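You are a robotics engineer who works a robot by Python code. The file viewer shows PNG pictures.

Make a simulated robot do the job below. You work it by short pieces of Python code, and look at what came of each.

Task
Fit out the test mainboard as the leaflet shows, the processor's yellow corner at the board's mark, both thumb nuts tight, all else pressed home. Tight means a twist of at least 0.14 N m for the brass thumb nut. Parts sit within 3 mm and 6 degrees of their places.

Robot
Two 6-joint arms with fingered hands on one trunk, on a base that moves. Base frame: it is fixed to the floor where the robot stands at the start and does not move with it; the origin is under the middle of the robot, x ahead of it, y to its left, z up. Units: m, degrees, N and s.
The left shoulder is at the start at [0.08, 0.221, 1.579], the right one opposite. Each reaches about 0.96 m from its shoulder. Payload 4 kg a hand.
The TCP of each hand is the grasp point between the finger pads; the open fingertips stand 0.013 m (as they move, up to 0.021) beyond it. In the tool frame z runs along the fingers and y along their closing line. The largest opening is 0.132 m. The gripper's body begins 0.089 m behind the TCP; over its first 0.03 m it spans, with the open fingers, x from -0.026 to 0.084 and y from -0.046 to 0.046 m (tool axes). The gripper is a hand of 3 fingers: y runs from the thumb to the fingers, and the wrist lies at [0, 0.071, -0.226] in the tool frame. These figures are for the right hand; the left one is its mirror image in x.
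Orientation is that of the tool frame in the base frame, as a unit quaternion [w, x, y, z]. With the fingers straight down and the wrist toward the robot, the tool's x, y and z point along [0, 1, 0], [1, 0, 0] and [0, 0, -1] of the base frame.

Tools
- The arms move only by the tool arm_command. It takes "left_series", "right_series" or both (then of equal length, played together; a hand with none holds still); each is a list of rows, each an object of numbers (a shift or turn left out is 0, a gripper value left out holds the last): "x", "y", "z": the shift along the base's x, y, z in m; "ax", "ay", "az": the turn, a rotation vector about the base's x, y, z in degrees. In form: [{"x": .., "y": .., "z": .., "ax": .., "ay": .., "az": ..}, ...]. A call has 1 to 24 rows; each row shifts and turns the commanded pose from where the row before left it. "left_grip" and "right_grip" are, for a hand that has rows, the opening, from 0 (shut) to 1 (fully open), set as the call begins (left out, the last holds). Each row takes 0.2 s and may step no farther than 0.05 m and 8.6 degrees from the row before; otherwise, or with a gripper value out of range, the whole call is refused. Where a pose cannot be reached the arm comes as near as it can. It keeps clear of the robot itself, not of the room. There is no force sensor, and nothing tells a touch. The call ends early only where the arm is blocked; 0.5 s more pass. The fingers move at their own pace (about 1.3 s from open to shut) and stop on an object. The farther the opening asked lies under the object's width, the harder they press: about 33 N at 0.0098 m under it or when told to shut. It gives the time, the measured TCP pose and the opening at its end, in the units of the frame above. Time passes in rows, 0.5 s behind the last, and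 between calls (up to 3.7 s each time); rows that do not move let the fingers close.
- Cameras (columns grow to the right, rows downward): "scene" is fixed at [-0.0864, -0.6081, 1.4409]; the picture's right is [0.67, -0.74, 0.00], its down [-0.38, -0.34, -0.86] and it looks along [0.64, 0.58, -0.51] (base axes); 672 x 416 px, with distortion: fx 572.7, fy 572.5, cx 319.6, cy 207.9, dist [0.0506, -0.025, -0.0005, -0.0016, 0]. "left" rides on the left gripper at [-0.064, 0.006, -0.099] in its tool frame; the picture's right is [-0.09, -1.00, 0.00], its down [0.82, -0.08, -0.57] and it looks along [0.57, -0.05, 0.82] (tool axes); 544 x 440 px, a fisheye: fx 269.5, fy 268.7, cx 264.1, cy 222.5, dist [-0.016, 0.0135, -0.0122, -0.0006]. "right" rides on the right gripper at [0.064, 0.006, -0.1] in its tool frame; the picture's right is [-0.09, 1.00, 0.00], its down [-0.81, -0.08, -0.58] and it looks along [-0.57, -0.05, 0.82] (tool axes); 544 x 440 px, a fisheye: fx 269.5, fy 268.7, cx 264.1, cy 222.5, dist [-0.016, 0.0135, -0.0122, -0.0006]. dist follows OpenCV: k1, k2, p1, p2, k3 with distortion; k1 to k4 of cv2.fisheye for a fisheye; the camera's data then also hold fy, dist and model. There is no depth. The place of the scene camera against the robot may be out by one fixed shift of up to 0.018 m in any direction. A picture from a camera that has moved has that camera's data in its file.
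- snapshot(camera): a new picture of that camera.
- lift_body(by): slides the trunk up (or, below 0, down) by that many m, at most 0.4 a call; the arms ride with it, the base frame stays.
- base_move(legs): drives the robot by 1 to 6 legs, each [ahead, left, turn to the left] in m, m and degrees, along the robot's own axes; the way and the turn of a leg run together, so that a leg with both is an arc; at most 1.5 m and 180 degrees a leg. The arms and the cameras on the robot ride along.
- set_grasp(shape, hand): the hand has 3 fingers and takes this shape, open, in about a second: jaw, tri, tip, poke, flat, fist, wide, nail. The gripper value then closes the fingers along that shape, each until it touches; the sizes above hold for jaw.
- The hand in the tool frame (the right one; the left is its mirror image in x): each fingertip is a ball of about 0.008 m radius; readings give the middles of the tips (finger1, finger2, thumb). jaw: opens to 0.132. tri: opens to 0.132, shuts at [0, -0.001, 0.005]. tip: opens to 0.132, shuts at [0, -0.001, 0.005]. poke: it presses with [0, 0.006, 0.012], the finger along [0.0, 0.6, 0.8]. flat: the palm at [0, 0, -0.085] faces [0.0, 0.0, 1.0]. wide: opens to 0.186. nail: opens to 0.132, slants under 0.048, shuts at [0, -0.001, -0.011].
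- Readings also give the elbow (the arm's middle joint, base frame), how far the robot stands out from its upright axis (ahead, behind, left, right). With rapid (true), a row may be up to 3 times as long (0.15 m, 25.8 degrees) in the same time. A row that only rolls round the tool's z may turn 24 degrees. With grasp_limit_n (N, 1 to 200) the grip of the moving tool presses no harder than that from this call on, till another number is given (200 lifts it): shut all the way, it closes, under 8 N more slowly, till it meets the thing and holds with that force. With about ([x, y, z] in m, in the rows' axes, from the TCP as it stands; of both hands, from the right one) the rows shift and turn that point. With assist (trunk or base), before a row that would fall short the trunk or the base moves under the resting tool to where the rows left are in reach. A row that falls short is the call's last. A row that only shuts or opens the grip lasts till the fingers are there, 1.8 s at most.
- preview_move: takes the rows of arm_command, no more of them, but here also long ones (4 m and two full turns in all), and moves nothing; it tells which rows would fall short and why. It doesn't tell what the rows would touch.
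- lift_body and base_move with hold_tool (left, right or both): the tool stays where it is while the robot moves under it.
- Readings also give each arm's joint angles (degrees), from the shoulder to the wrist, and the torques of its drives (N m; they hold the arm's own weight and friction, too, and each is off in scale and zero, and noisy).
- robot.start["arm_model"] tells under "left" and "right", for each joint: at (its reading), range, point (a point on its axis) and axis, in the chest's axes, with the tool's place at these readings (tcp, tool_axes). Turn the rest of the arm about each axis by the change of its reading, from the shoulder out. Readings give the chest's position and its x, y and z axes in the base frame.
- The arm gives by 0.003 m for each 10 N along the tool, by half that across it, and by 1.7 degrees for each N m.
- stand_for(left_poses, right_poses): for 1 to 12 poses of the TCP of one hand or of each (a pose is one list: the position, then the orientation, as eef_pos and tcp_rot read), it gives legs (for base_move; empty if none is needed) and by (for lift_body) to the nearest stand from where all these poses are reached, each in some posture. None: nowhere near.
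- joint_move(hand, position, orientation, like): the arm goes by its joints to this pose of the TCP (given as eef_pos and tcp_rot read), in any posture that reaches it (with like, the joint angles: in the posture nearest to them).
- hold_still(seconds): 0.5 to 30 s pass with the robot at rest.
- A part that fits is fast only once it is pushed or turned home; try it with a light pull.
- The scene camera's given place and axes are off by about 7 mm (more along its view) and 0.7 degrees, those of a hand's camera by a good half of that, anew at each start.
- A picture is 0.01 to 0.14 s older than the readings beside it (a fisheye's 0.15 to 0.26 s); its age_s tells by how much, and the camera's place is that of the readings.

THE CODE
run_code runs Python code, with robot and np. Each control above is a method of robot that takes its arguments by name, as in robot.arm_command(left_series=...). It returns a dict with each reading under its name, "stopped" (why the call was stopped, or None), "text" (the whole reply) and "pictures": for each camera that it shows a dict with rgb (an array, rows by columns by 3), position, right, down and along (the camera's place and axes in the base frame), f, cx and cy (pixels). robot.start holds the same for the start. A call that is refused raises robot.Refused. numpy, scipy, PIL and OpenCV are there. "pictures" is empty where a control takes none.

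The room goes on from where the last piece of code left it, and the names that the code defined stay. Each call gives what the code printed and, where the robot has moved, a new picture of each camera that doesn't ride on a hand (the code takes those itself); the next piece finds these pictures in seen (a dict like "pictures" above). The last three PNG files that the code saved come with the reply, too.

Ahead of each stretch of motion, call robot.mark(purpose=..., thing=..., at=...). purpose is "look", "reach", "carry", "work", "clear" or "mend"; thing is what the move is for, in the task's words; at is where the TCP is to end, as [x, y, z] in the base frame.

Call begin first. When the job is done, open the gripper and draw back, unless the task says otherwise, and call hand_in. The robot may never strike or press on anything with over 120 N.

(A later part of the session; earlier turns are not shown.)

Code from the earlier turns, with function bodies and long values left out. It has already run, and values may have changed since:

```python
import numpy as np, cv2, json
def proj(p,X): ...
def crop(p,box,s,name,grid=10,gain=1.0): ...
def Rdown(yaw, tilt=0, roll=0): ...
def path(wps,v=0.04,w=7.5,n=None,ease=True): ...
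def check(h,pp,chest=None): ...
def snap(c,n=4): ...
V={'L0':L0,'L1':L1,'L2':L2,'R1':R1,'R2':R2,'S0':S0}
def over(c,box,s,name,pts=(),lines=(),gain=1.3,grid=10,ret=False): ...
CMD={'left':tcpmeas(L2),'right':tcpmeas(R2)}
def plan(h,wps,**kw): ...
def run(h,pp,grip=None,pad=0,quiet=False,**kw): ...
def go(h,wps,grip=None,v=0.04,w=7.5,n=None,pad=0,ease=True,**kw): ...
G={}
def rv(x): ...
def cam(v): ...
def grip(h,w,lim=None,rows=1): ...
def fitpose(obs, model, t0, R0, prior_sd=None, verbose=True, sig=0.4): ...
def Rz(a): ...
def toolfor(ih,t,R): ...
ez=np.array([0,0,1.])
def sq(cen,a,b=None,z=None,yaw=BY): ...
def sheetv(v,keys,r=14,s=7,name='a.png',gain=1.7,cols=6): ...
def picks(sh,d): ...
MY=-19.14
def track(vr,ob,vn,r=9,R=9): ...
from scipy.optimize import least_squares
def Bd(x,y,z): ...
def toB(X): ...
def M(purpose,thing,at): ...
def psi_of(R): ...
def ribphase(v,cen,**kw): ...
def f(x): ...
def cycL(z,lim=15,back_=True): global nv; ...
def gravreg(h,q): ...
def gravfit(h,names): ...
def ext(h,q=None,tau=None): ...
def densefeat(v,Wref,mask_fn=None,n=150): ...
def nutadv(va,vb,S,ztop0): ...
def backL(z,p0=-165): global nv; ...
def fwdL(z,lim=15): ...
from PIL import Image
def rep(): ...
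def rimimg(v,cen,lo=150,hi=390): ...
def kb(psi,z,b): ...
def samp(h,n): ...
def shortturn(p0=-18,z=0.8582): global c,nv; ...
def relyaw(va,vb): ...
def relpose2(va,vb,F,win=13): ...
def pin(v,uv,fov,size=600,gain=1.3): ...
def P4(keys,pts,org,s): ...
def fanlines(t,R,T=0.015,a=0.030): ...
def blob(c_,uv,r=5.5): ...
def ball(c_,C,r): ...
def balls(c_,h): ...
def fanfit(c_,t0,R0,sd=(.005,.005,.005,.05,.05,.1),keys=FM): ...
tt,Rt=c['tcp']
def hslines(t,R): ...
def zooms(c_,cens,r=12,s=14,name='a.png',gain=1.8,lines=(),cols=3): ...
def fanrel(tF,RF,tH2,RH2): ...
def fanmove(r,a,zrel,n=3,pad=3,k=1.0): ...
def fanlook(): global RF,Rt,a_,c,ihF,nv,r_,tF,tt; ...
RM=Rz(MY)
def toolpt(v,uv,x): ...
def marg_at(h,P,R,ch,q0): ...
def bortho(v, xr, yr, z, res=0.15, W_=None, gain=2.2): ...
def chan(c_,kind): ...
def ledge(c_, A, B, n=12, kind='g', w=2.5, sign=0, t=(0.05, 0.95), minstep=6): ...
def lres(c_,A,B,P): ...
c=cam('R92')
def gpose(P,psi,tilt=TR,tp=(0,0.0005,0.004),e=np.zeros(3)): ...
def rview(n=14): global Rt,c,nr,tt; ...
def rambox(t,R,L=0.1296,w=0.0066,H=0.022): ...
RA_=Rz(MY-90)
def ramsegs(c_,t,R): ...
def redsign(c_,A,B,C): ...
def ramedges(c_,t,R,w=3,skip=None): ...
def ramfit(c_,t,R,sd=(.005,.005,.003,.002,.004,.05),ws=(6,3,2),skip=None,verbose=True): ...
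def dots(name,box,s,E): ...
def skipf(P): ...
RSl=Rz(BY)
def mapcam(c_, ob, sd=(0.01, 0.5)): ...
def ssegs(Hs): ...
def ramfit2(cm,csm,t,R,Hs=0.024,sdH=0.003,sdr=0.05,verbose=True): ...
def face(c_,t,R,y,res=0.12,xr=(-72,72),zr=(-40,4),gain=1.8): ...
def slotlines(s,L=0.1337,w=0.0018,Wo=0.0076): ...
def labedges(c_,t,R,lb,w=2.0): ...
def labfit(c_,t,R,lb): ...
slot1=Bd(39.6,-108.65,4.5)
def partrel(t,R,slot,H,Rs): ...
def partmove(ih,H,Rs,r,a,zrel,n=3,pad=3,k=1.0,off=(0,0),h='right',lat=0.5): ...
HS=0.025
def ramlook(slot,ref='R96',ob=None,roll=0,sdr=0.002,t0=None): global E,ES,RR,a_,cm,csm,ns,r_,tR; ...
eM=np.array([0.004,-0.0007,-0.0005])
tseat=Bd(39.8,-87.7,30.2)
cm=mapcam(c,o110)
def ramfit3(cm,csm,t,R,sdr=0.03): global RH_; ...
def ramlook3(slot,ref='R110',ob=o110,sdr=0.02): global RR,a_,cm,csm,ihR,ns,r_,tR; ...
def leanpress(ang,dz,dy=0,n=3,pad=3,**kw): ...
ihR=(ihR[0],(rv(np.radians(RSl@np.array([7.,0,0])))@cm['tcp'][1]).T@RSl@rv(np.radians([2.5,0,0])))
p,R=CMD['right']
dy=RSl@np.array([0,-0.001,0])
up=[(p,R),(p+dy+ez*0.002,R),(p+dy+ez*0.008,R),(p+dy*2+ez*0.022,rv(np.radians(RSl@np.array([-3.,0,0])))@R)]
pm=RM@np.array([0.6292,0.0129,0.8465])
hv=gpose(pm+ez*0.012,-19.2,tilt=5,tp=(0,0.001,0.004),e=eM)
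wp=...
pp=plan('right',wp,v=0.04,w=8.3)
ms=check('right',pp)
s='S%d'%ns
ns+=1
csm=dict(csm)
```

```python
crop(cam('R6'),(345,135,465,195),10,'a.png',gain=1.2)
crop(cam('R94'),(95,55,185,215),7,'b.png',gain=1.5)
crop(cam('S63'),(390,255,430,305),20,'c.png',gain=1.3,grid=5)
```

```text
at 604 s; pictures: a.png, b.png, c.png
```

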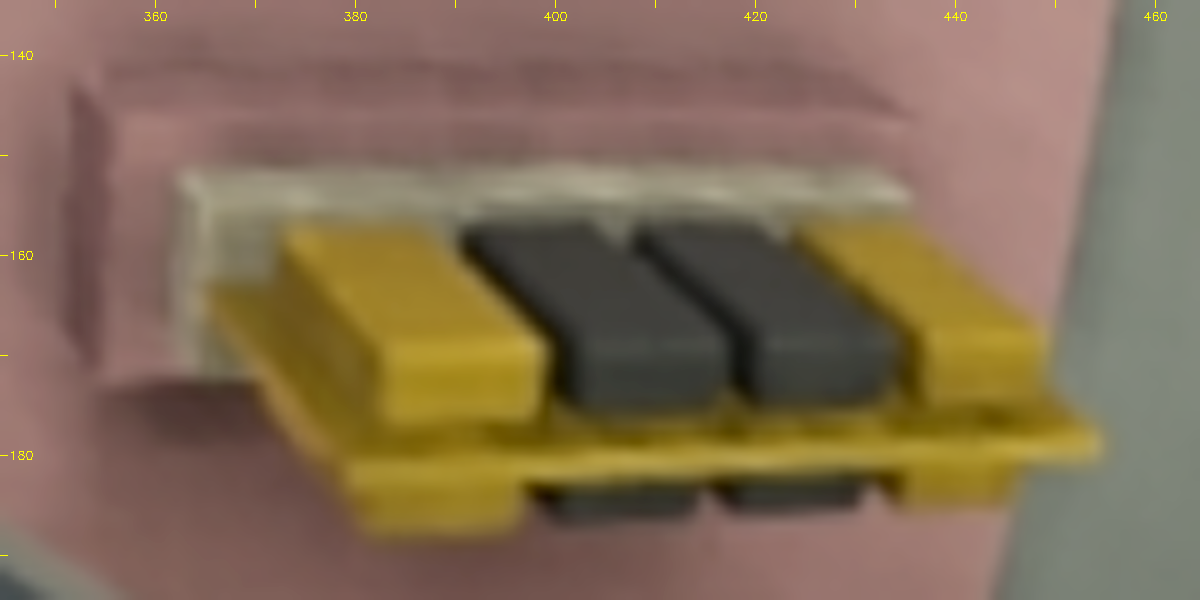

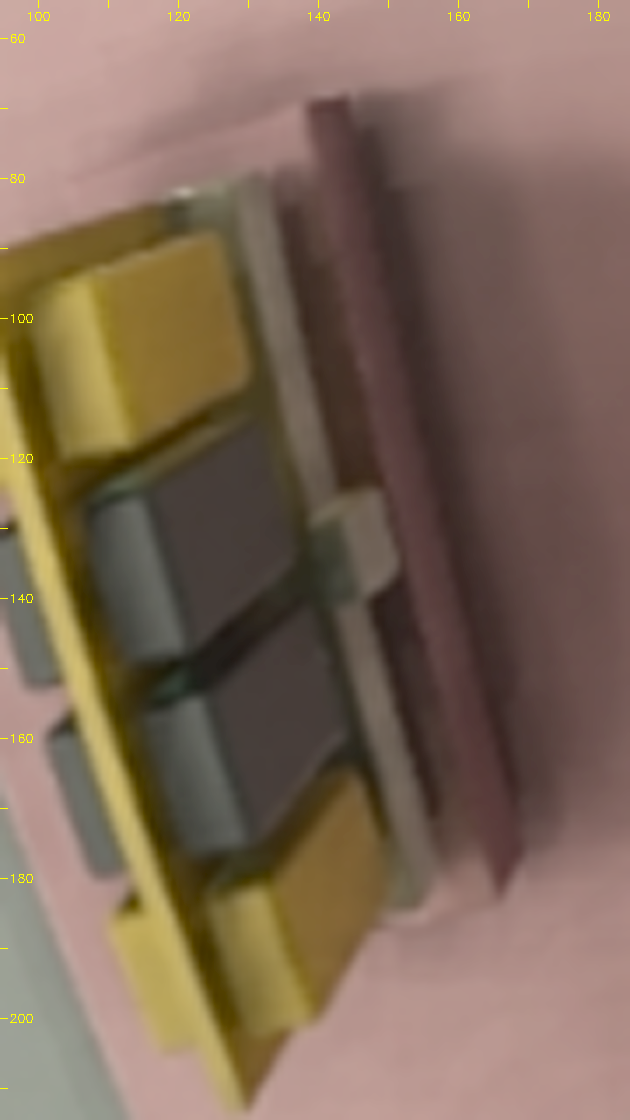

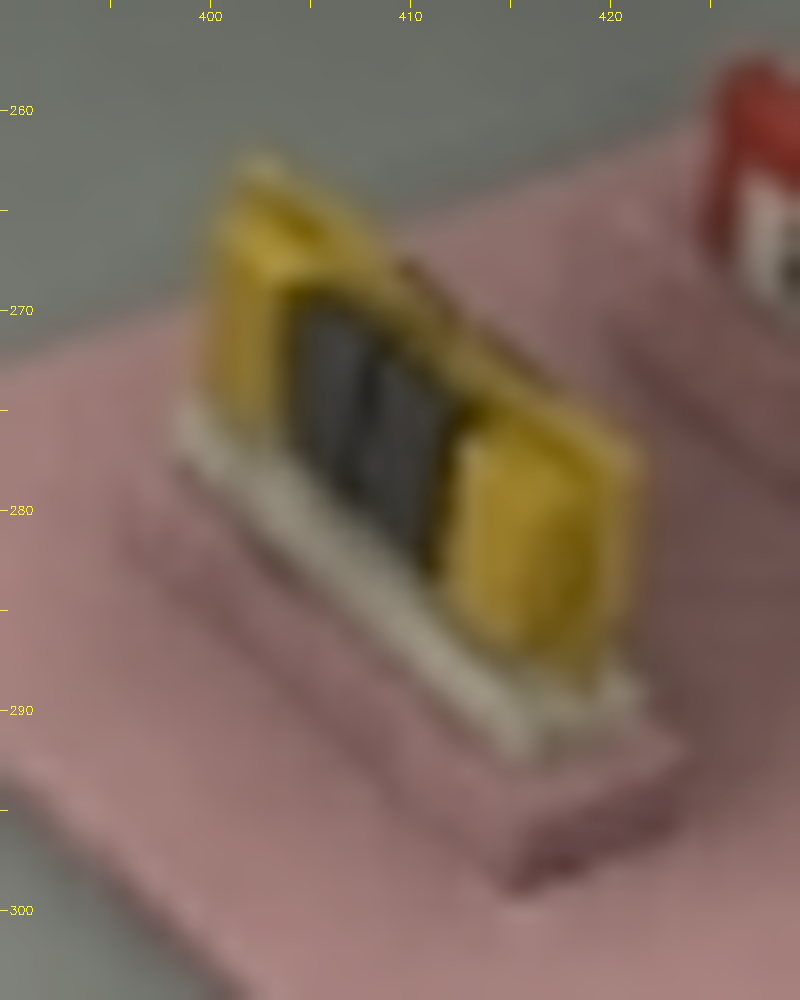

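```python
def modpts(m):
    Lp,Lb,wy,hb,hb2,Lw,ww,hw=m;d={'pN':(-Lp/2,0,0),'pF':(Lp/2,0,0),'pbN':(-Lp/2,0,-hw),'pbF':(Lp/2,0,-hw)}
    for e,sx in(('N',-1),('F',1)):
        for s_,sy in(('-',-1),('+',1)):
            d['y'+e+s_]=(sx*Lb/2,sy*wy,-hb);d['yb'+e+s_]=(sx*Lb/2,sy*wy,-hb2);d['w'+e+s_]=(sx*Lw/2,sy*ww,-hw)
    return {k:np.array(v)*1e-3 for k,v in d.items()}
MO={'R6':P4(['pF','pN','yF-','yF+','ybF-','yN-','yN+','ybN-','wF-','wN-','wF+','pbF'],[(345,477),(1103,441),(380,345),(364,538),(277,226),(1050,328),(1012,503),(915,222),(200,198),(915,195),(200,378),(207,295)],(345,135),10),
'R94':P4(['yN+','ybN+','yF+','ybF+','pF','wN+','wF+','pbN'],[(88,274),(217,230),(318,1022),(392,900),(243,1110),(238,178),(425,905),(165,205)],(95,55),7),
'R117':P4(['pN','pF','yN-','yN+','yF-','yF+','ybN-','ybN+','wN-','wN+','pbN'],[(414,350),(505,1097),(327,392),(520,372),(420,1039),(582,1019),(322,320),(500,300),(307,255),(492,236),(400,250)],(200,100),8)}
def f(x):
    m=modpts(x[:8]);R_=Rz(MY-90+x[8])@rv(np.radians([x[9],0,0]));r=[]
    for i,v in enumerate(MO):
        t_=pm+x[10:13]*1e-3+(0 if v=='R117' else x[13+3*i:16+3*i]*1e-3);r.append((proj(cam(v),[t_+R_@m[k] for k in MO[v]])-np.array(list(MO[v].values()))).ravel()/0.5)
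    return np.r_[np.concatenate(r),x[13:16]/[3,3,1],x[16:19]/0.7,x[9]/1.0]
s=least_squares(f,np.r_[52,45,5.5,3,23,52,5.5,28,0,0,np.zeros(9)],loss='soft_l1');xm=s.x;print(xm.round(2),np.sqrt(np.mean(s.fun**2)))
MP=modpts(xm[:8]);tM=pm+xm[10:13]*1e-3;RMo=Rz(MY-90+xm[8])@rv(np.radians([xm[9],0,0]));print(tM,(Rt.T@(tM-tt)*1e3).round(1))
def modlines(t,R,m=None):
    m=m or MP;L=[['pbN','pN','pF','pbF'],['yN-','yN+','yF+','yF-','yN-'],['wN-','wN+','wF+','wF-','wN-']];return [[t+R@m[k] for k in l] for l in L]
over(c,(220,110,300,250),8,'a.png',gain=1.4,lines=modlines(tM,RMo));
for k in('wNR','wNL','wFL','wFR'): print(k,toB(G[k])[0].round(1))
Image.fromarray(np.vstack([bortho(v,(5,80),(-150,-122),9.6,0.07,gain=1.2) for v in('R57','R53','R110')])).save('b.png')
```

```text
[ 5.190e+01  4.582e+01  5.650e+00  3.430e+00  1.984e+01  5.168e+01  5.960e+00  2.432e+01 -3.000e-02  3.800e-01  6.300e-01  3.000e-01 -1.340e+00 -2.200e-01 -1.900e-01  5.400e-01 -4.700e-01 -6.000e-02
 -4.200e-01] 0.850049016158029
[ 0.59927732 -0.19381597  0.84516414] [ 0.4  0.8 16.2]
wNR [  17.5 -143.8    9.6]
wNL [  17.5 -129.8    9.6]
wFL [  72.1 -129.8    9.6]
wFR [  72.1 -143.8    9.6]
at 604 s; pictures: a.png, b.png
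```

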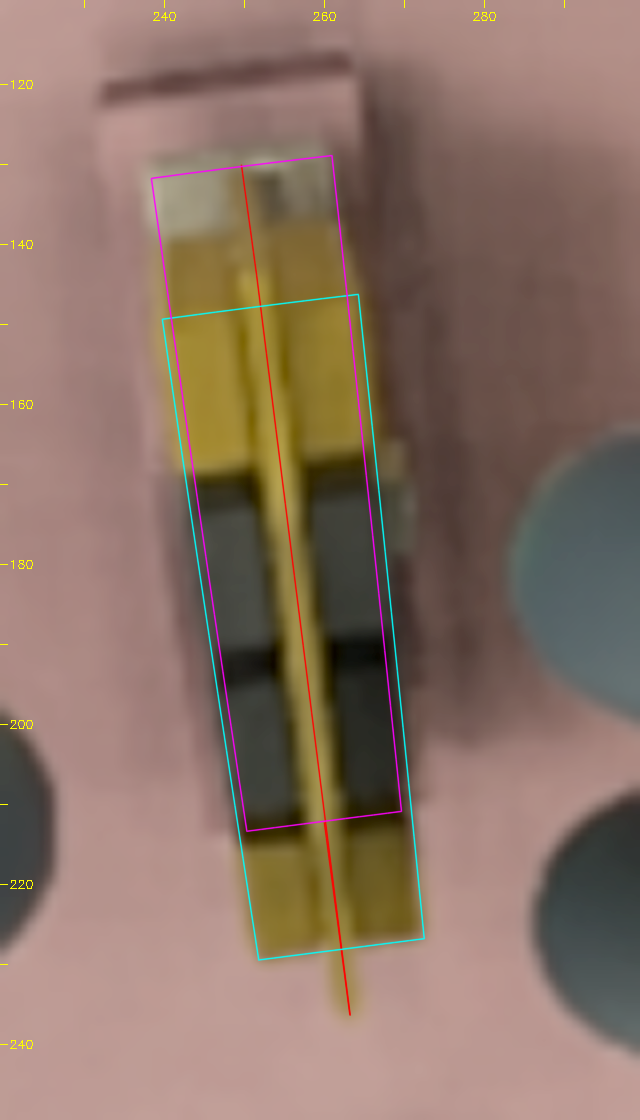

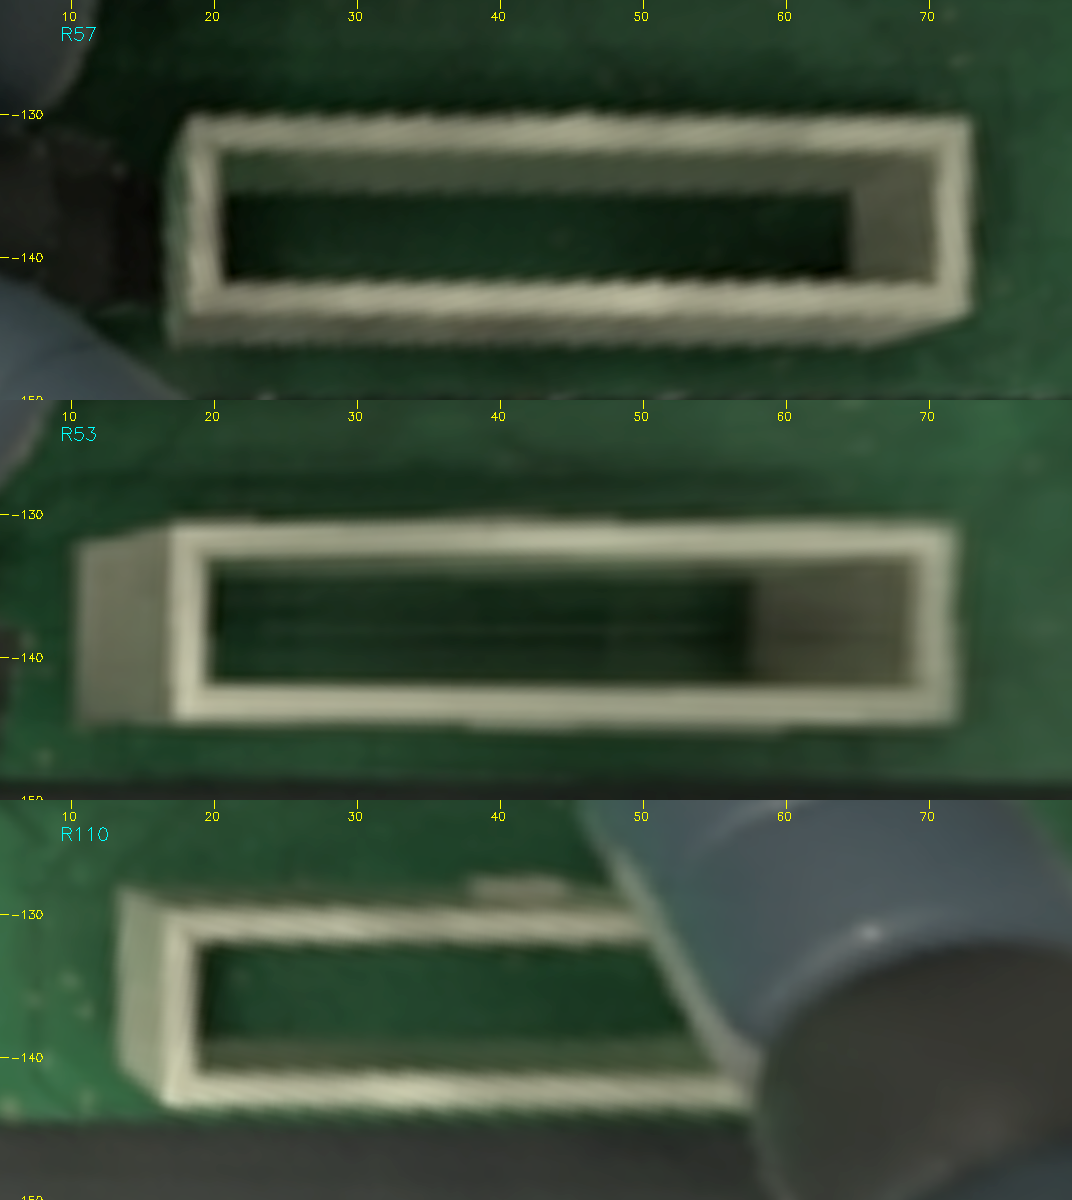

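```python
TP=np.array([0,0.0012,0.004])
p,R=CMD['right'];d=(tM-ez*0.0080)-(tt+Rt@TP);print(d*1e3)
go('right',[(p+np.r_[d[:2],d[2]*0.5],R),(p+d,R)],n=3,grip=0.021,pad=1)
grip('right',0.0,lim=27,rows=3)
rview(20)
def trackpts(vr,ob,cn,pred,r=6,R_=7):
    a=V[vr]['rgb'].astype(np.float32);b=cn['rgb'].astype(np.float32);out={}
    for k,uv in ob.items():
        T=cv2.getRectSubPix(a,(2*r+1,2*r+1),tuple(map(float,uv)));S=cv2.getRectSubPix(b,(2*(r+R_)+1,2*(r+R_)+1),tuple(map(float,pred[k])))
        m=cv2.matchTemplate(S,T,cv2.TM_CCOEFF_NORMED);j,i=np.unravel_index(m.argmax(),m.shape)
        if m.max()<0.7 or not(0<i<2*R_ and 0<j<2*R_): continue
        dx=0.5*(m[j,i-1]-m[j,i+1])/(m[j,i-1]-2*m[j,i]+m[j,i+1]);dy=0.5*(m[j-1,i]-m[j+1,i])/(m[j-1,i]-2*m[j,i]+m[j+1,i]);out[k]=np.array(pred[k])+[i-R_+dx,j-R_+dy]
    return out
over(c,(215,120,305,270),7,'a.png',gain=1.4,lines=modlines(tM,RMo));print((Rt.T@(tM-tt)*1e3).round(1),ext('right')[0])
```

```text
[  0.73481763   0.23762862 -20.19347103]
right t604.7 at [ 0.5978 -0.1941  0.8421] err mm [ 3.7 -1.4 -0.6] deg [0.31 0.26 0.06] w 0.0212 q [-1.4, 4.9, 0.0, 67.4, 12.3, -105.4, 20.3] tau [-1.05, 6.67, -1.84, 7.56, 0.47, -0.48, 0.29] stopped None
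right t606.2 w 0.0098 tips [[0.012, 0.0116, 0.0049], [-0.012, 0.011, 0.0057], [-0.0003, -0.0119, 0.0026]] at [0.5979, -0.1941, 0.8419] stopped None
R118 [[0.012, 0.0116, 0.0049], [-0.012, 0.011, 0.0057], [-0.0003, -0.0119, 0.0026]]
[ 0.   1.6 -3.8] [-1.25  0.42  2.04 -0.03  0.02  0.03]
at 606 s; pictures: scene, a.png
```

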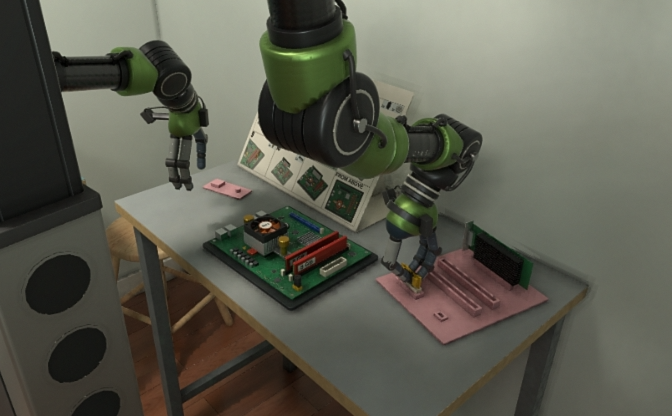

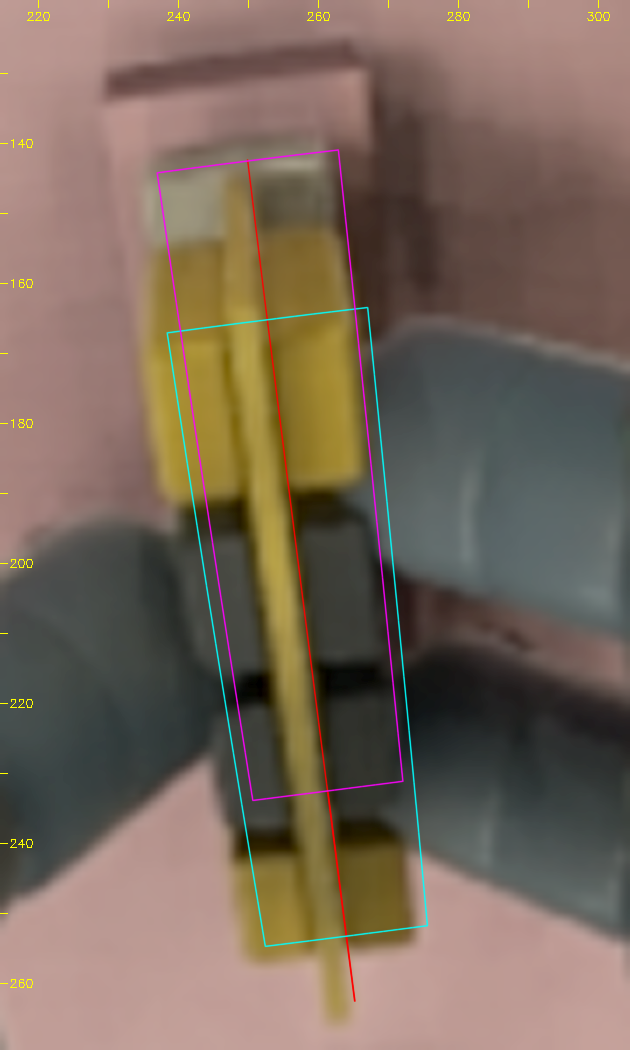

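```python
ihM=(np.array([-0.0003,0.0004,-0.0052]),Rt.T@Rz(MY-90)@rv(np.radians([1.0,0,0])));HMOD=0.039
sockW=Bd(44.8,-136.8,9.6)
pH,RtH=toolfor(ihM,sockW+ez*(HMOD+0.009),RSl);eS=np.array([0.0042,-0.001,-0.001]);hv=(pH-eS,RtH);print(pH,psi_of(RtH))
p,R=CMD['right']
M('carry','power module',pH-ez*0.019)
up=[(p,R),(p+ez*0.006,R),(p+ez*0.017,R)]
wp=[up[-1],(p+[-0.004,0.004,0.034],Rdown(-8,10)),(np.array([0.57,-0.145,0.884]),Rdown(35,12)),(hv[0]+[0.004,-0.012,0.008],Rdown(74,7)),hv]
pp=up[:-1]+path(wp,v=0.035,w=8.3);ms=check('right',pp);print(len(pp),ms);assert min(ms[0])>=2
print(np.round([(a+b@(ihM[0]+ihM[1]@np.array([0,0,-HMOD])))[2] for a,b in pp],3))
run('right',pp,pad=3)
v=rview(20)
sR=sheetv(v,['r1n','r2n','r1f','r2f','cA','cB','cF','sNR','sFR','sFL','cC','cD','cE','pp','wNR','wNL','wFL','wFR'],name='b.png')
crop(c,(215,115,305,275),7,'a.png',gain=1.4)
s='S%d'%ns;ns+=1;V[s]=snap('scene',30);csm=dict(csm);csm['rgb']=V[s]['rgb'];crop(csm,(305,220,365,285),15,'c.png',gain=1.4,grid=5)
```

```text
[ 0.54085586 -0.06876581  0.87288635] 85.35388050481666
17 ([9, 7, 5, 5, 5, 4, 4, 4, 5, 6, 6, 7, 7, 8, 9, 10, 11], array([ -36.,   -3.,    0.,   82.,  -27., -104.,  -50.]))
[0.809 0.815 0.826 0.833 0.843 0.845 0.846 0.848 0.849 0.85  0.85  0.85  0.849 0.849 0.848 0.843 0.84 ]
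right t610.1 at [ 0.5407 -0.0677  0.8732] err mm [ 4.   0.1 -0.7] deg [0.19 0.01 0.17] w 0.0098 q [-36.3, -2.1, 0.0, 80.9, -27.2, -103.0, -49.7] tau [-0.53, 5.44, -2.72, 8.44, -0.2, -0.46, 0.33] stopped None
R119 [[0.012, 0.0116, 0.0049], [-0.012, 0.011, 0.0057], [-0.0003, -0.0119, 0.0026]]
at 610 s; pictures: scene, b.png, a.png, c.png
```

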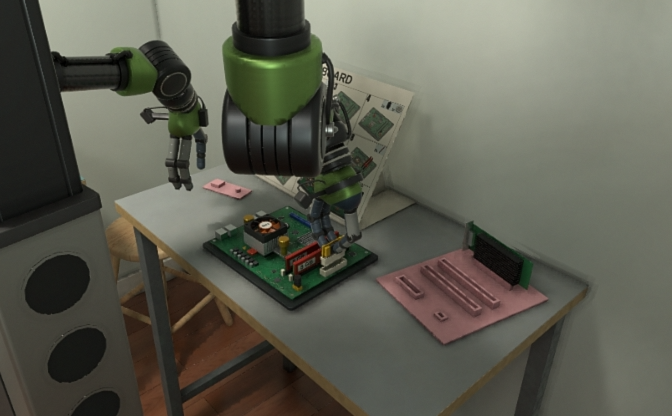

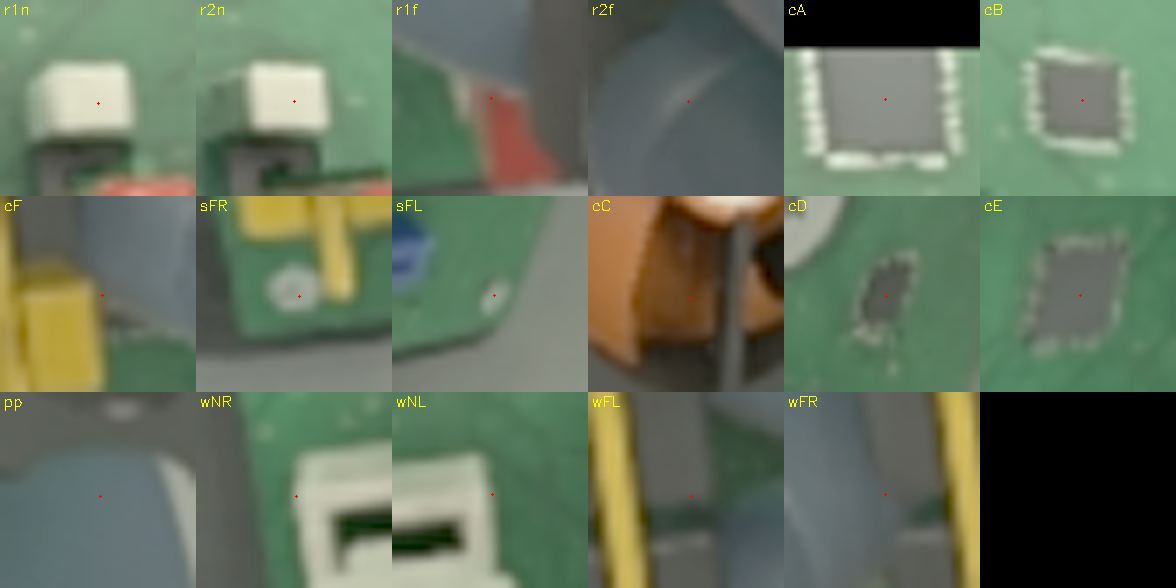

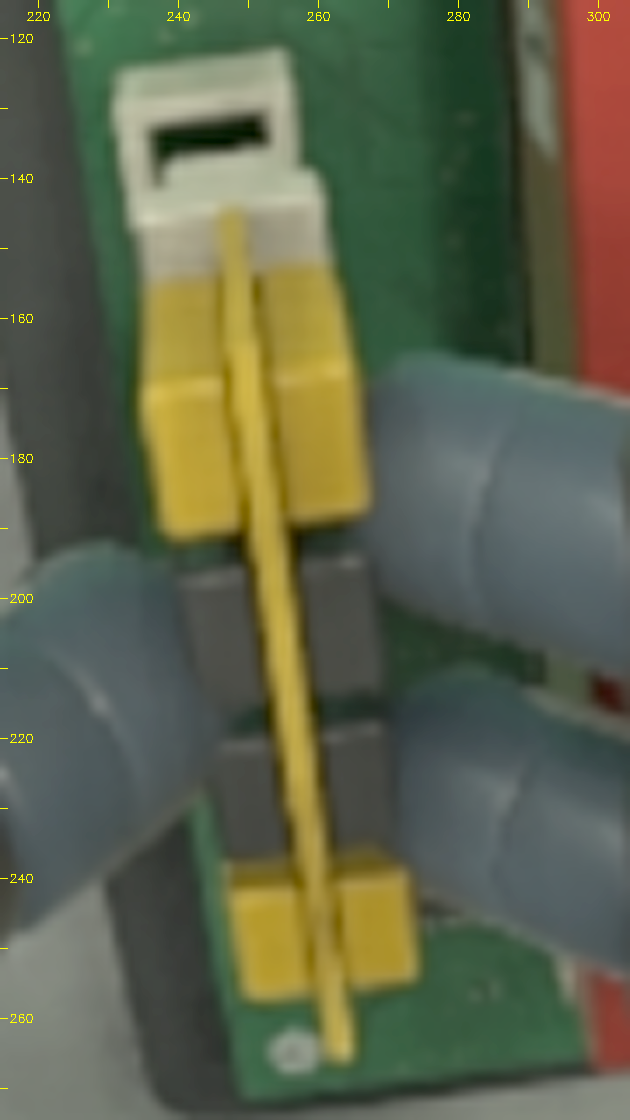

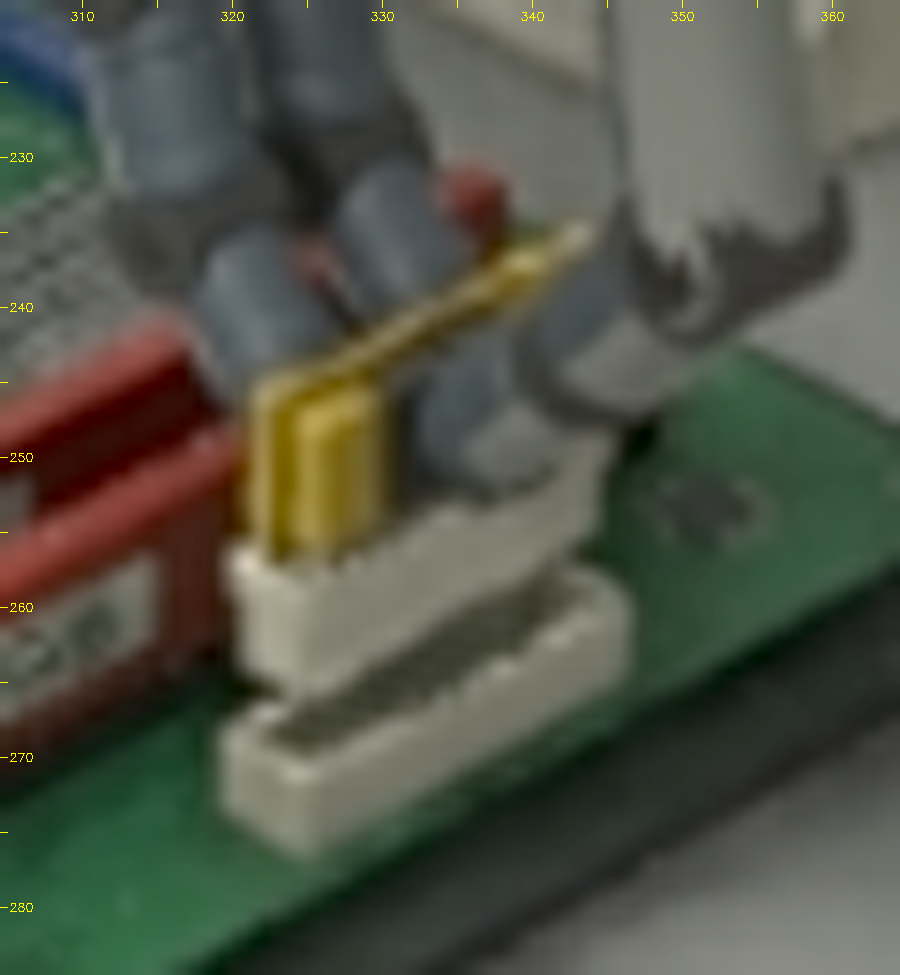

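```python
o119=picks(sR,dict(r1n=(89,96),r2n=(287,96),cB=(1080,100),sFR=(294,289),sFL=(494,298),cD=(885,292),cE=(1078,292),wNR=(298,491),wNL=(489,492)))
cm=mapcam(c,o119);print(cm['res'],(cm['tcp'][0]-CMD['right'][0])*1e3)
m119=P4(['pN','pF','yN-','yN+','yF-','yF+','ybN-','ybN+','wN-','wN+','pbN','gN-'],[(244,343),(341,1062),(142,385),(355,360),(245,1002),(421,982),(148,281),(334,263),(136,216),(325,197),(233,207),(165,160)],(215,115),7)
mS=P4(['pN','pF','wN+','wN-','gN-','gN+','gF-'],[(260,385),(588,225),(227,548),(292,578),(300,700),(240,672),(598,538)],(305,220),15)
def withplug(g):
    m=dict(MP)
    for e,sx in(('N',-1),('F',1)):
        for s_,sy in(('-',-1),('+',1)): m['g'+e+s_]=np.array([sx*g[0]/2,sy*g[1],-g[2]])*1e-3
    return m
t0=cm['tcp'][0]+cm['tcp'][1]@ihM[0]
def f(x):
    m=withplug(x[6:]);t_=t0+x[:3]*1e-3;R_=RSl@rv(np.radians(x[3:6]))
    return np.r_[((proj(cm,[t_+R_@m[k] for k in m119])-np.array(list(m119.values())))/0.5).ravel(),((proj(csm,[t_+R_@m[k] for k in mS])-np.array(list(mS.values())))/0.4).ravel(),(x[6]-49.6)/0.3,(x[7]-4.4)/0.2]
s=least_squares(f,np.r_[np.zeros(6),49.6,4.4,39],loss='soft_l1');x=s.x;print(x.round(2),np.sqrt(np.mean(s.fun**2)),np.sqrt(np.diag(np.linalg.inv(s.jac.T@s.jac))).round(2))
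MG=withplug(x[6:]);HMOD=x[8]*1e-3;tR=t0+x[:3]*1e-3;RR=RSl@rv(np.radians(x[3:6]));r_,a_=partrel(tR,RR,sockW,HMOD,RSl)
ihM=(cm['tcp'][1].T@(tR-cm['tcp'][0]),cm['tcp'][1].T@RR);print(ihM[0]*1e3)
def socklines(): return [sq(sockW,0.0251,0.00465),sq(sockW,0.0273,0.007)]
def pluglines(t,R): return [[t+R@MG[k] for k in('gN-','gN+','gF+','gF-','gN-')]]
over(cm,(222,115,278,175),16,'a.png',gain=1.0,lines=socklines()+pluglines(tR,RR)+modlines(tR,RR)[2:]);
over(csm,(312,235,352,280),20,'b.png',gain=1.2,lines=socklines()+pluglines(tR,RR)+modlines(tR,RR)[2:]);
```

```text
{'r1n': [0.5, 0.7], 'r2n': [0.3, 0.3], 'cB': [-0.3, -0.5], 'sFR': [0.3, 0.1], 'sFL': [-0.0, -0.6], 'cD': [0.1, 0.4], 'cE': [-0.1, 0.0], 'wNR': [-0.9, -0.1], 'wNL': [-0.2, -0.5]} [ 4.71859432  0.86776314 -0.20964487]
[-0.38  0.24  1.07 -0.77  0.11 -0.15 49.52  4.49 41.98] 0.8114531147963522 [0.17 0.13 0.34 0.42 0.32 0.29 0.3  0.19 0.58]
bottom rel slot mm [-0.1   1.55  7.88] rot [-0.77  0.11 -0.15]
[ 0.10150642  0.67400725 -6.25260526]
at 610 s; pictures: a.png, b.png
```

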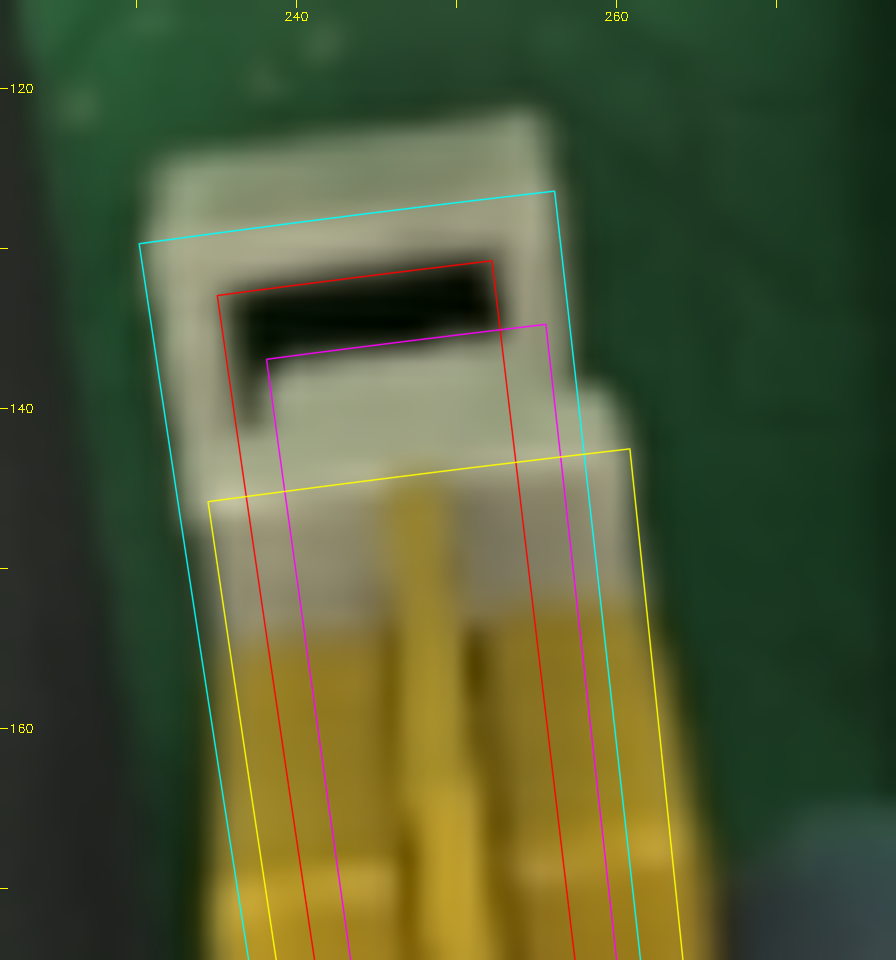

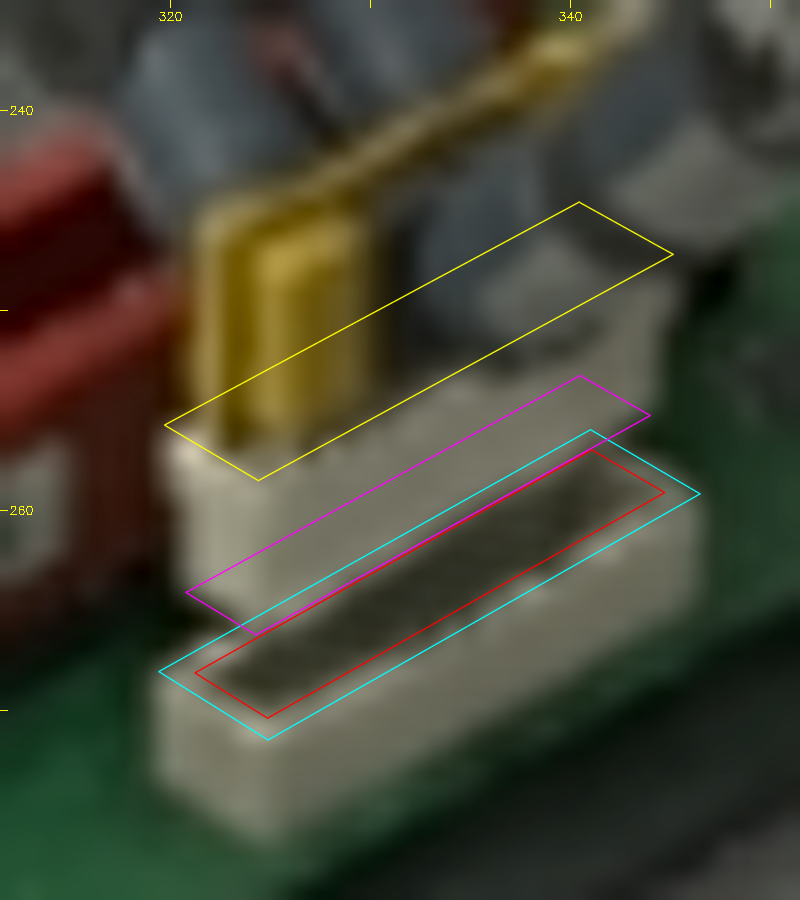

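```python
sockW=Bd(44.8,-136.45,9.6);r_,a_=partrel(tR,RR,sockW,HMOD,RSl)
partmove(ihM,HMOD,RSl,r_,a_,0.0018)
def modlook():
    global cm,csm,tR,RR,r_,a_,ns,ihM
    v=rview(16);o=track('R119',{k:o119[k] for k in o119 if k[0]!='w'},v);cm=mapcam(c,o);print('  n',len(o),'max res',max(np.hypot(*e) for e in cm['res'].values()).round(1),'true-cmd',((cm['tcp'][0]-CMD['right'][0])*1e3).round(2),'ext',ext('right')[0])
    s='S%d'%ns;ns+=1;V[s]=snap('scene',24);csm=dict(csm);csm['rgb']=V[s]['rgb']
    t_,R_=cm['tcp'][0]+cm['tcp'][1]@ihM[0],cm['tcp'][1]@ihM[1]
    ks_=['pN','pF','yN-','yN+','yF-','yF+','ybN-','ybN+','pbN'];ob=trackpts('R119',{k:m119[k] for k in ks_},cm,{k:m119[k]+proj(cm,(t_+R_@MG[k])[None])[0]-p119[k] for k in ks_})
    ob={k:ob[k]-m119[k]+p119[k] for k in ob}
    tR,RR=fitpose([(cm,ob)],MG,t_,R_,prior_sd=[.003,.003,.003,.05,.03,.03],verbose=False,sig=0.2);ihM=(cm['tcp'][1].T@(tR-cm['tcp'][0]),cm['tcp'][1].T@RR);print('  n',len(ob),'in tool',(ihM[0]*1e3).round(1),'top',toB(tR)[0].round(1))
    r_,a_=partrel(tR,RR,sockW,HMOD,RSl)
    a=over(cm,(222,115,278,175),12,'a.png',gain=1.0,lines=socklines()+pluglines(tR,RR));b=over(csm,(310,230,360,290),12,'a.png',gain=1.2,lines=modlines(tR,RR)[:1]);Image.fromarray(np.hstack([a,b])).save('a.png')
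cm119=cm;p119={k:proj(cm,(tR+RR@MG[k])[None])[0] for k in MG}
modlook()
```

```text
bottom rel slot mm [-0.1   1.2   7.88] rot [-0.77  0.11 -0.15]
right t611.5 at [ 0.5408 -0.0699  0.867 ] err mm [ 4.2 -0.5 -0.8] deg [-0.36 -0.17 -0.11] w 0.0098 q [-36.0, -2.4, 0.0, 80.3, -27.0, -101.7, -49.4] tau [-1.67, 5.62, -2.51, 7.36, -0.18, -0.39, 0.36] stopped None
R120 [[0.012, 0.0116, 0.0049], [-0.012, 0.011, 0.0057], [-0.0003, -0.0119, 0.0026]]
  n 5 max res 0.9 true-cmd [4.73 0.08 0.03] ext [-0.39  1.3  -1.37 -0.22 -0.04 -0.01]
  n 8 in tool [ 0.1  0.7 -6.3] top [  44.8 -137.2   53.7]
bottom rel slot mm [ 0.31 -0.88  2.08] rot [-0.21 -0.36 -0.11]
at 612 s; pictures: scene, a.png
```

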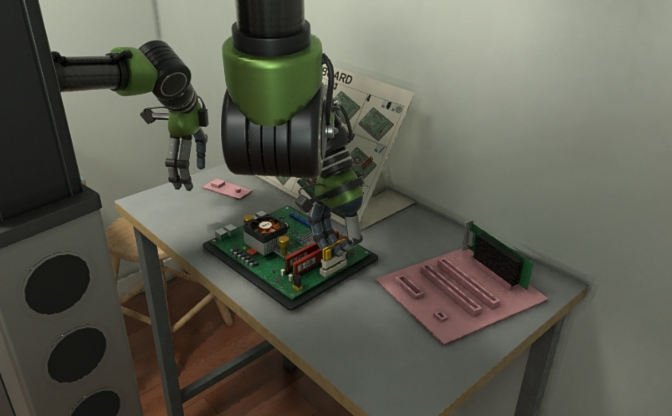

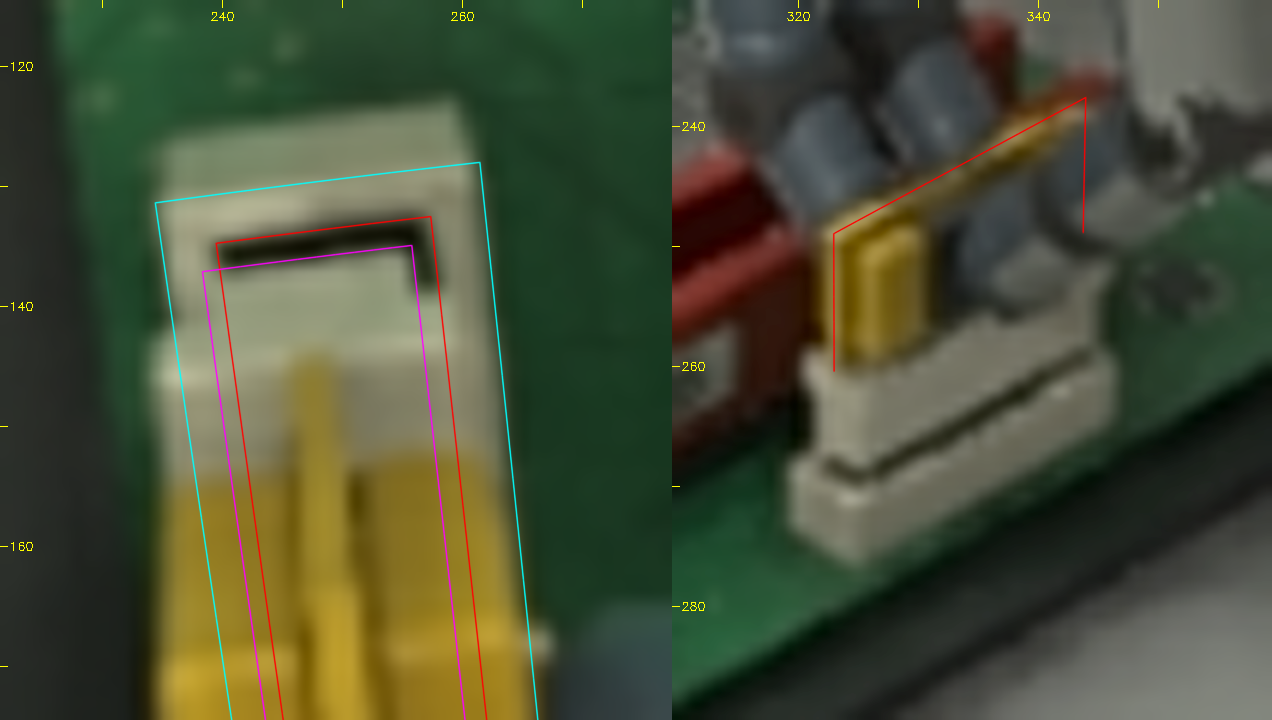

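```python
M('work','power module',CMD['right'][0]-ez*0.013)
p,R=CMD['right'];d=RSl@np.array([-0.0002,0.0007,0])
run('right',[(p,R),(p+d-ez*0.0006,R),(p+d-ez*0.003,R),(p+d-ez*0.0055,R)],pad=3)
modlook()
```

```text
right t612.9 at [ 0.5407 -0.0685  0.8621] err mm [ 4.3  0.2 -0.2] deg [-0.11  0.16 -0.1 ] w 0.0098 q [-35.8, -2.0, 0.0, 79.0, -26.6, -100.7, -49.2] tau [-0.97, 4.85, -2.17, 7.29, -0.11, -0.32, 0.26] stopped None
R121 [[0.012, 0.0116, 0.0049], [-0.012, 0.011, 0.0057], [-0.0003, -0.0119, 0.0026]]
  n 5 max res 0.2 true-cmd [ 4.65 -0.15 -0.26] ext [-0.22  0.06 -1.99  0.05  0.05  0.04]
  n 9 in tool [-0.2  0.6 -6.1] top [  44.9 -136.8   47.7]
bottom rel slot mm [-0.   -0.27 -3.92] rot [ 0.1   0.14 -0.18]
at 613 s; pictures: scene, a.png
```

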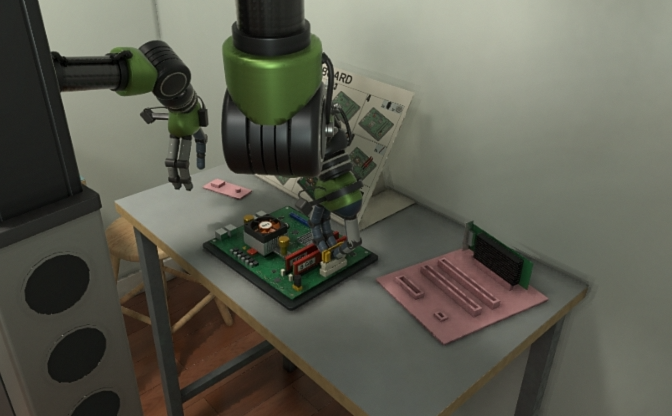

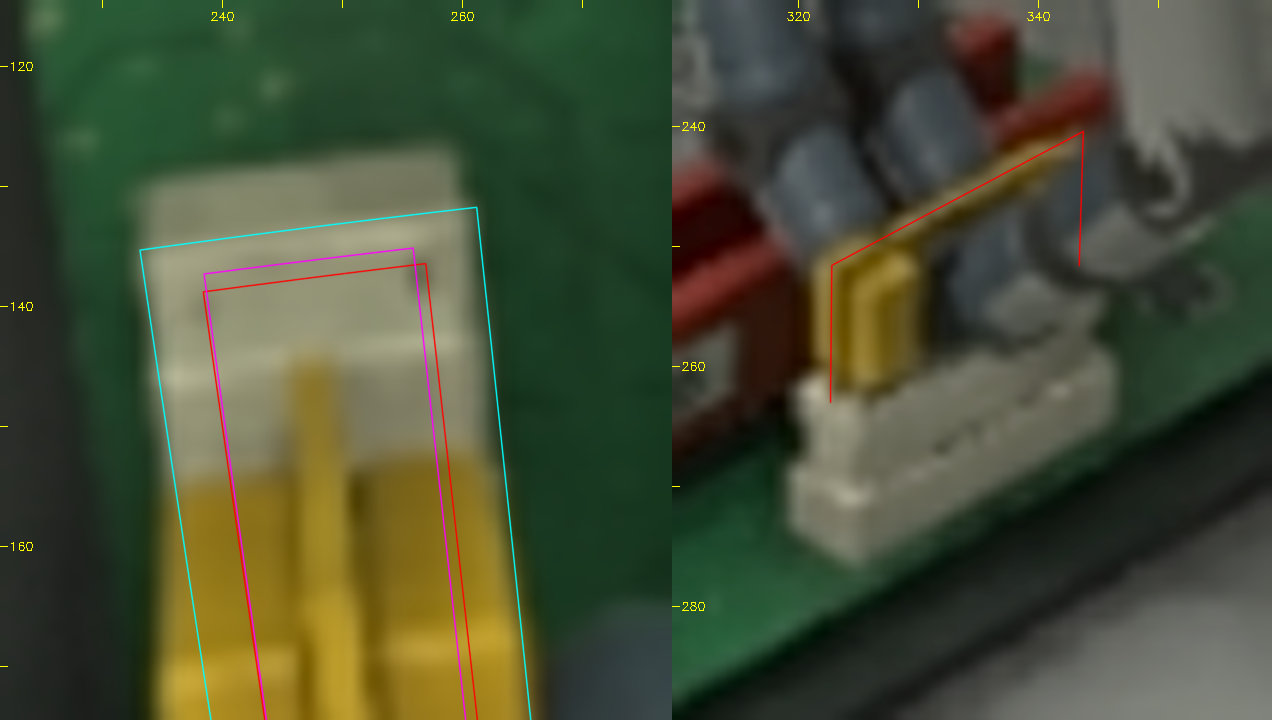

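```python
leanpress(0,-0.011,0.0,n=4,pad=3)
modlook()
```

```text
right t614.4 at [ 0.5409 -0.0673  0.8564] err mm [4.5 1.4 5.1] deg [-0.11  0.05 -0.1 ] w 0.0109 q [-35.9, -1.5, 0.0, 77.3, -26.6, -99.7, -48.6] tau [-1.8, 3.26, -1.8, 2.24, 0.89, 0.62, 0.33] stopped None
R122 [[0.0123, 0.0108, 0.004], [-0.0114, 0.011, 0.0039], [0.0, -0.0112, 0.0022]]
  n 5 max res 0.5 true-cmd [5.13 0.61 5.33] ext [  2.02   4.05 -19.39  -0.3    0.37  -0.04]
  n 9 in tool [-0.2  1.1 -6.8] top [  45.4 -135.6   43. ]
bottom rel slot mm [ 0.63 -0.47 -8.53] rot [-1.76 -0.07 -0.24]
at 614 s; pictures: scene, a.png
```

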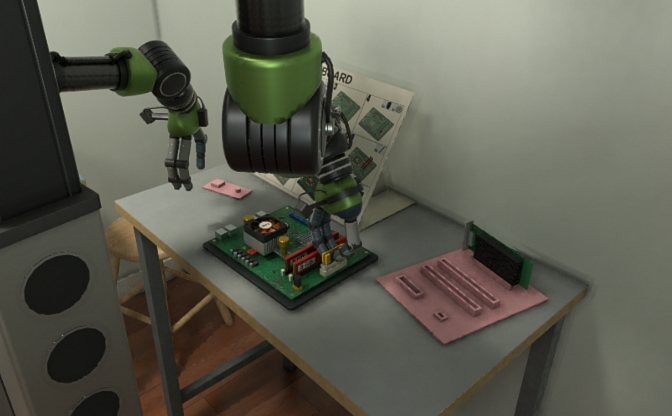

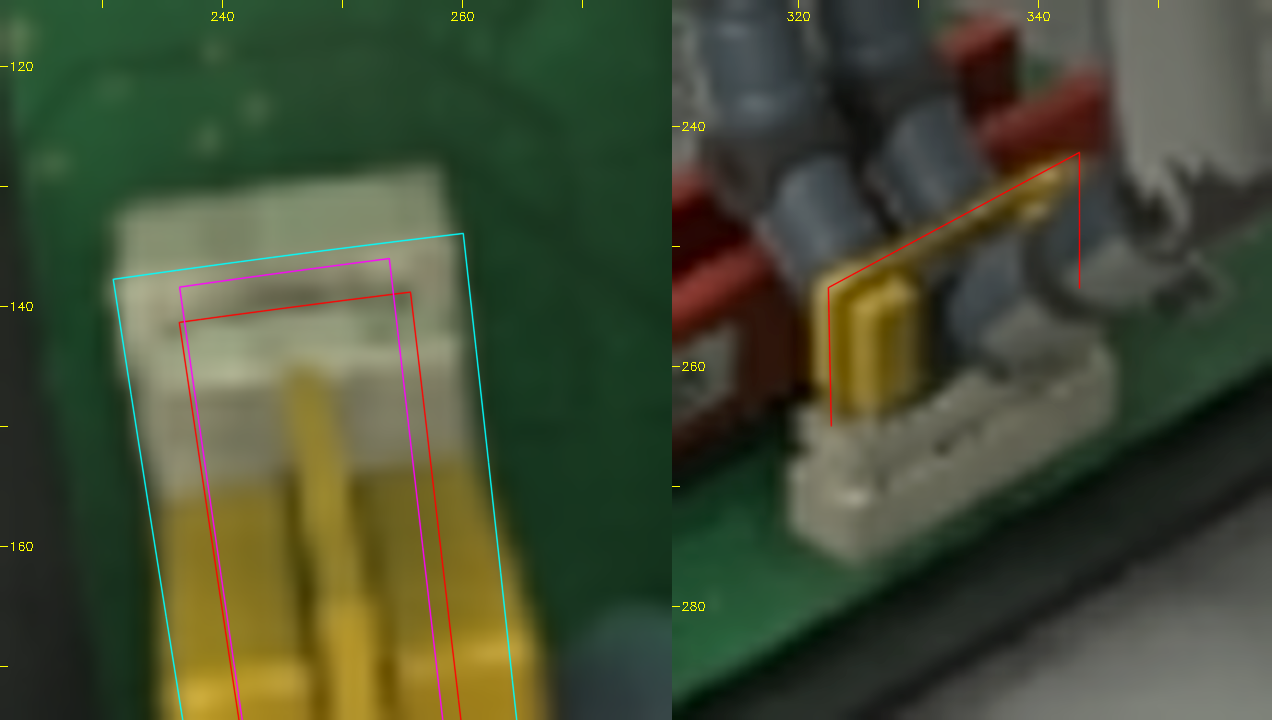

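```python
leanpress(4,-0.006,-0.0015,n=3,pad=4,grasp_limit_n=32)
ihM=(ihM[0],(rv(np.radians(RSl@np.array([4.,0,0])))@cm['tcp'][1]).T@RSl)
modlook()
```

```text
right t615.9 at [ 0.54  -0.07   0.853] err mm [3.7 0.5 7.7] deg [-0.11 -0.36 -0.14] w 0.0123 q [-33.6, -3.3, 0.0, 78.9, -24.4, -95.7, -49.9] tau [-1.49, 1.3, -2.69, 0.48, 0.96, 0.84, 0.34] stopped None
R123 [[0.0115, 0.0121, 0.0042], [-0.0125, 0.0123, 0.0057], [0.0002, -0.01, 0.0003]]
  n 3 max res 0.2 true-cmd [4.87 0.61 6.63] ext [ 3.170e+00  4.060e+00 -2.614e+01 -1.700e-01  4.500e-01  1.000e-02]
  n 7 in tool [ 0.1  2.2 -8.1] top [  44.8 -137.    39.8]
bottom rel slot mm [  0.05   0.18 -11.81] rot [ 1.02 -0.08  0.13]
at 616 s; pictures: scene, a.png
```

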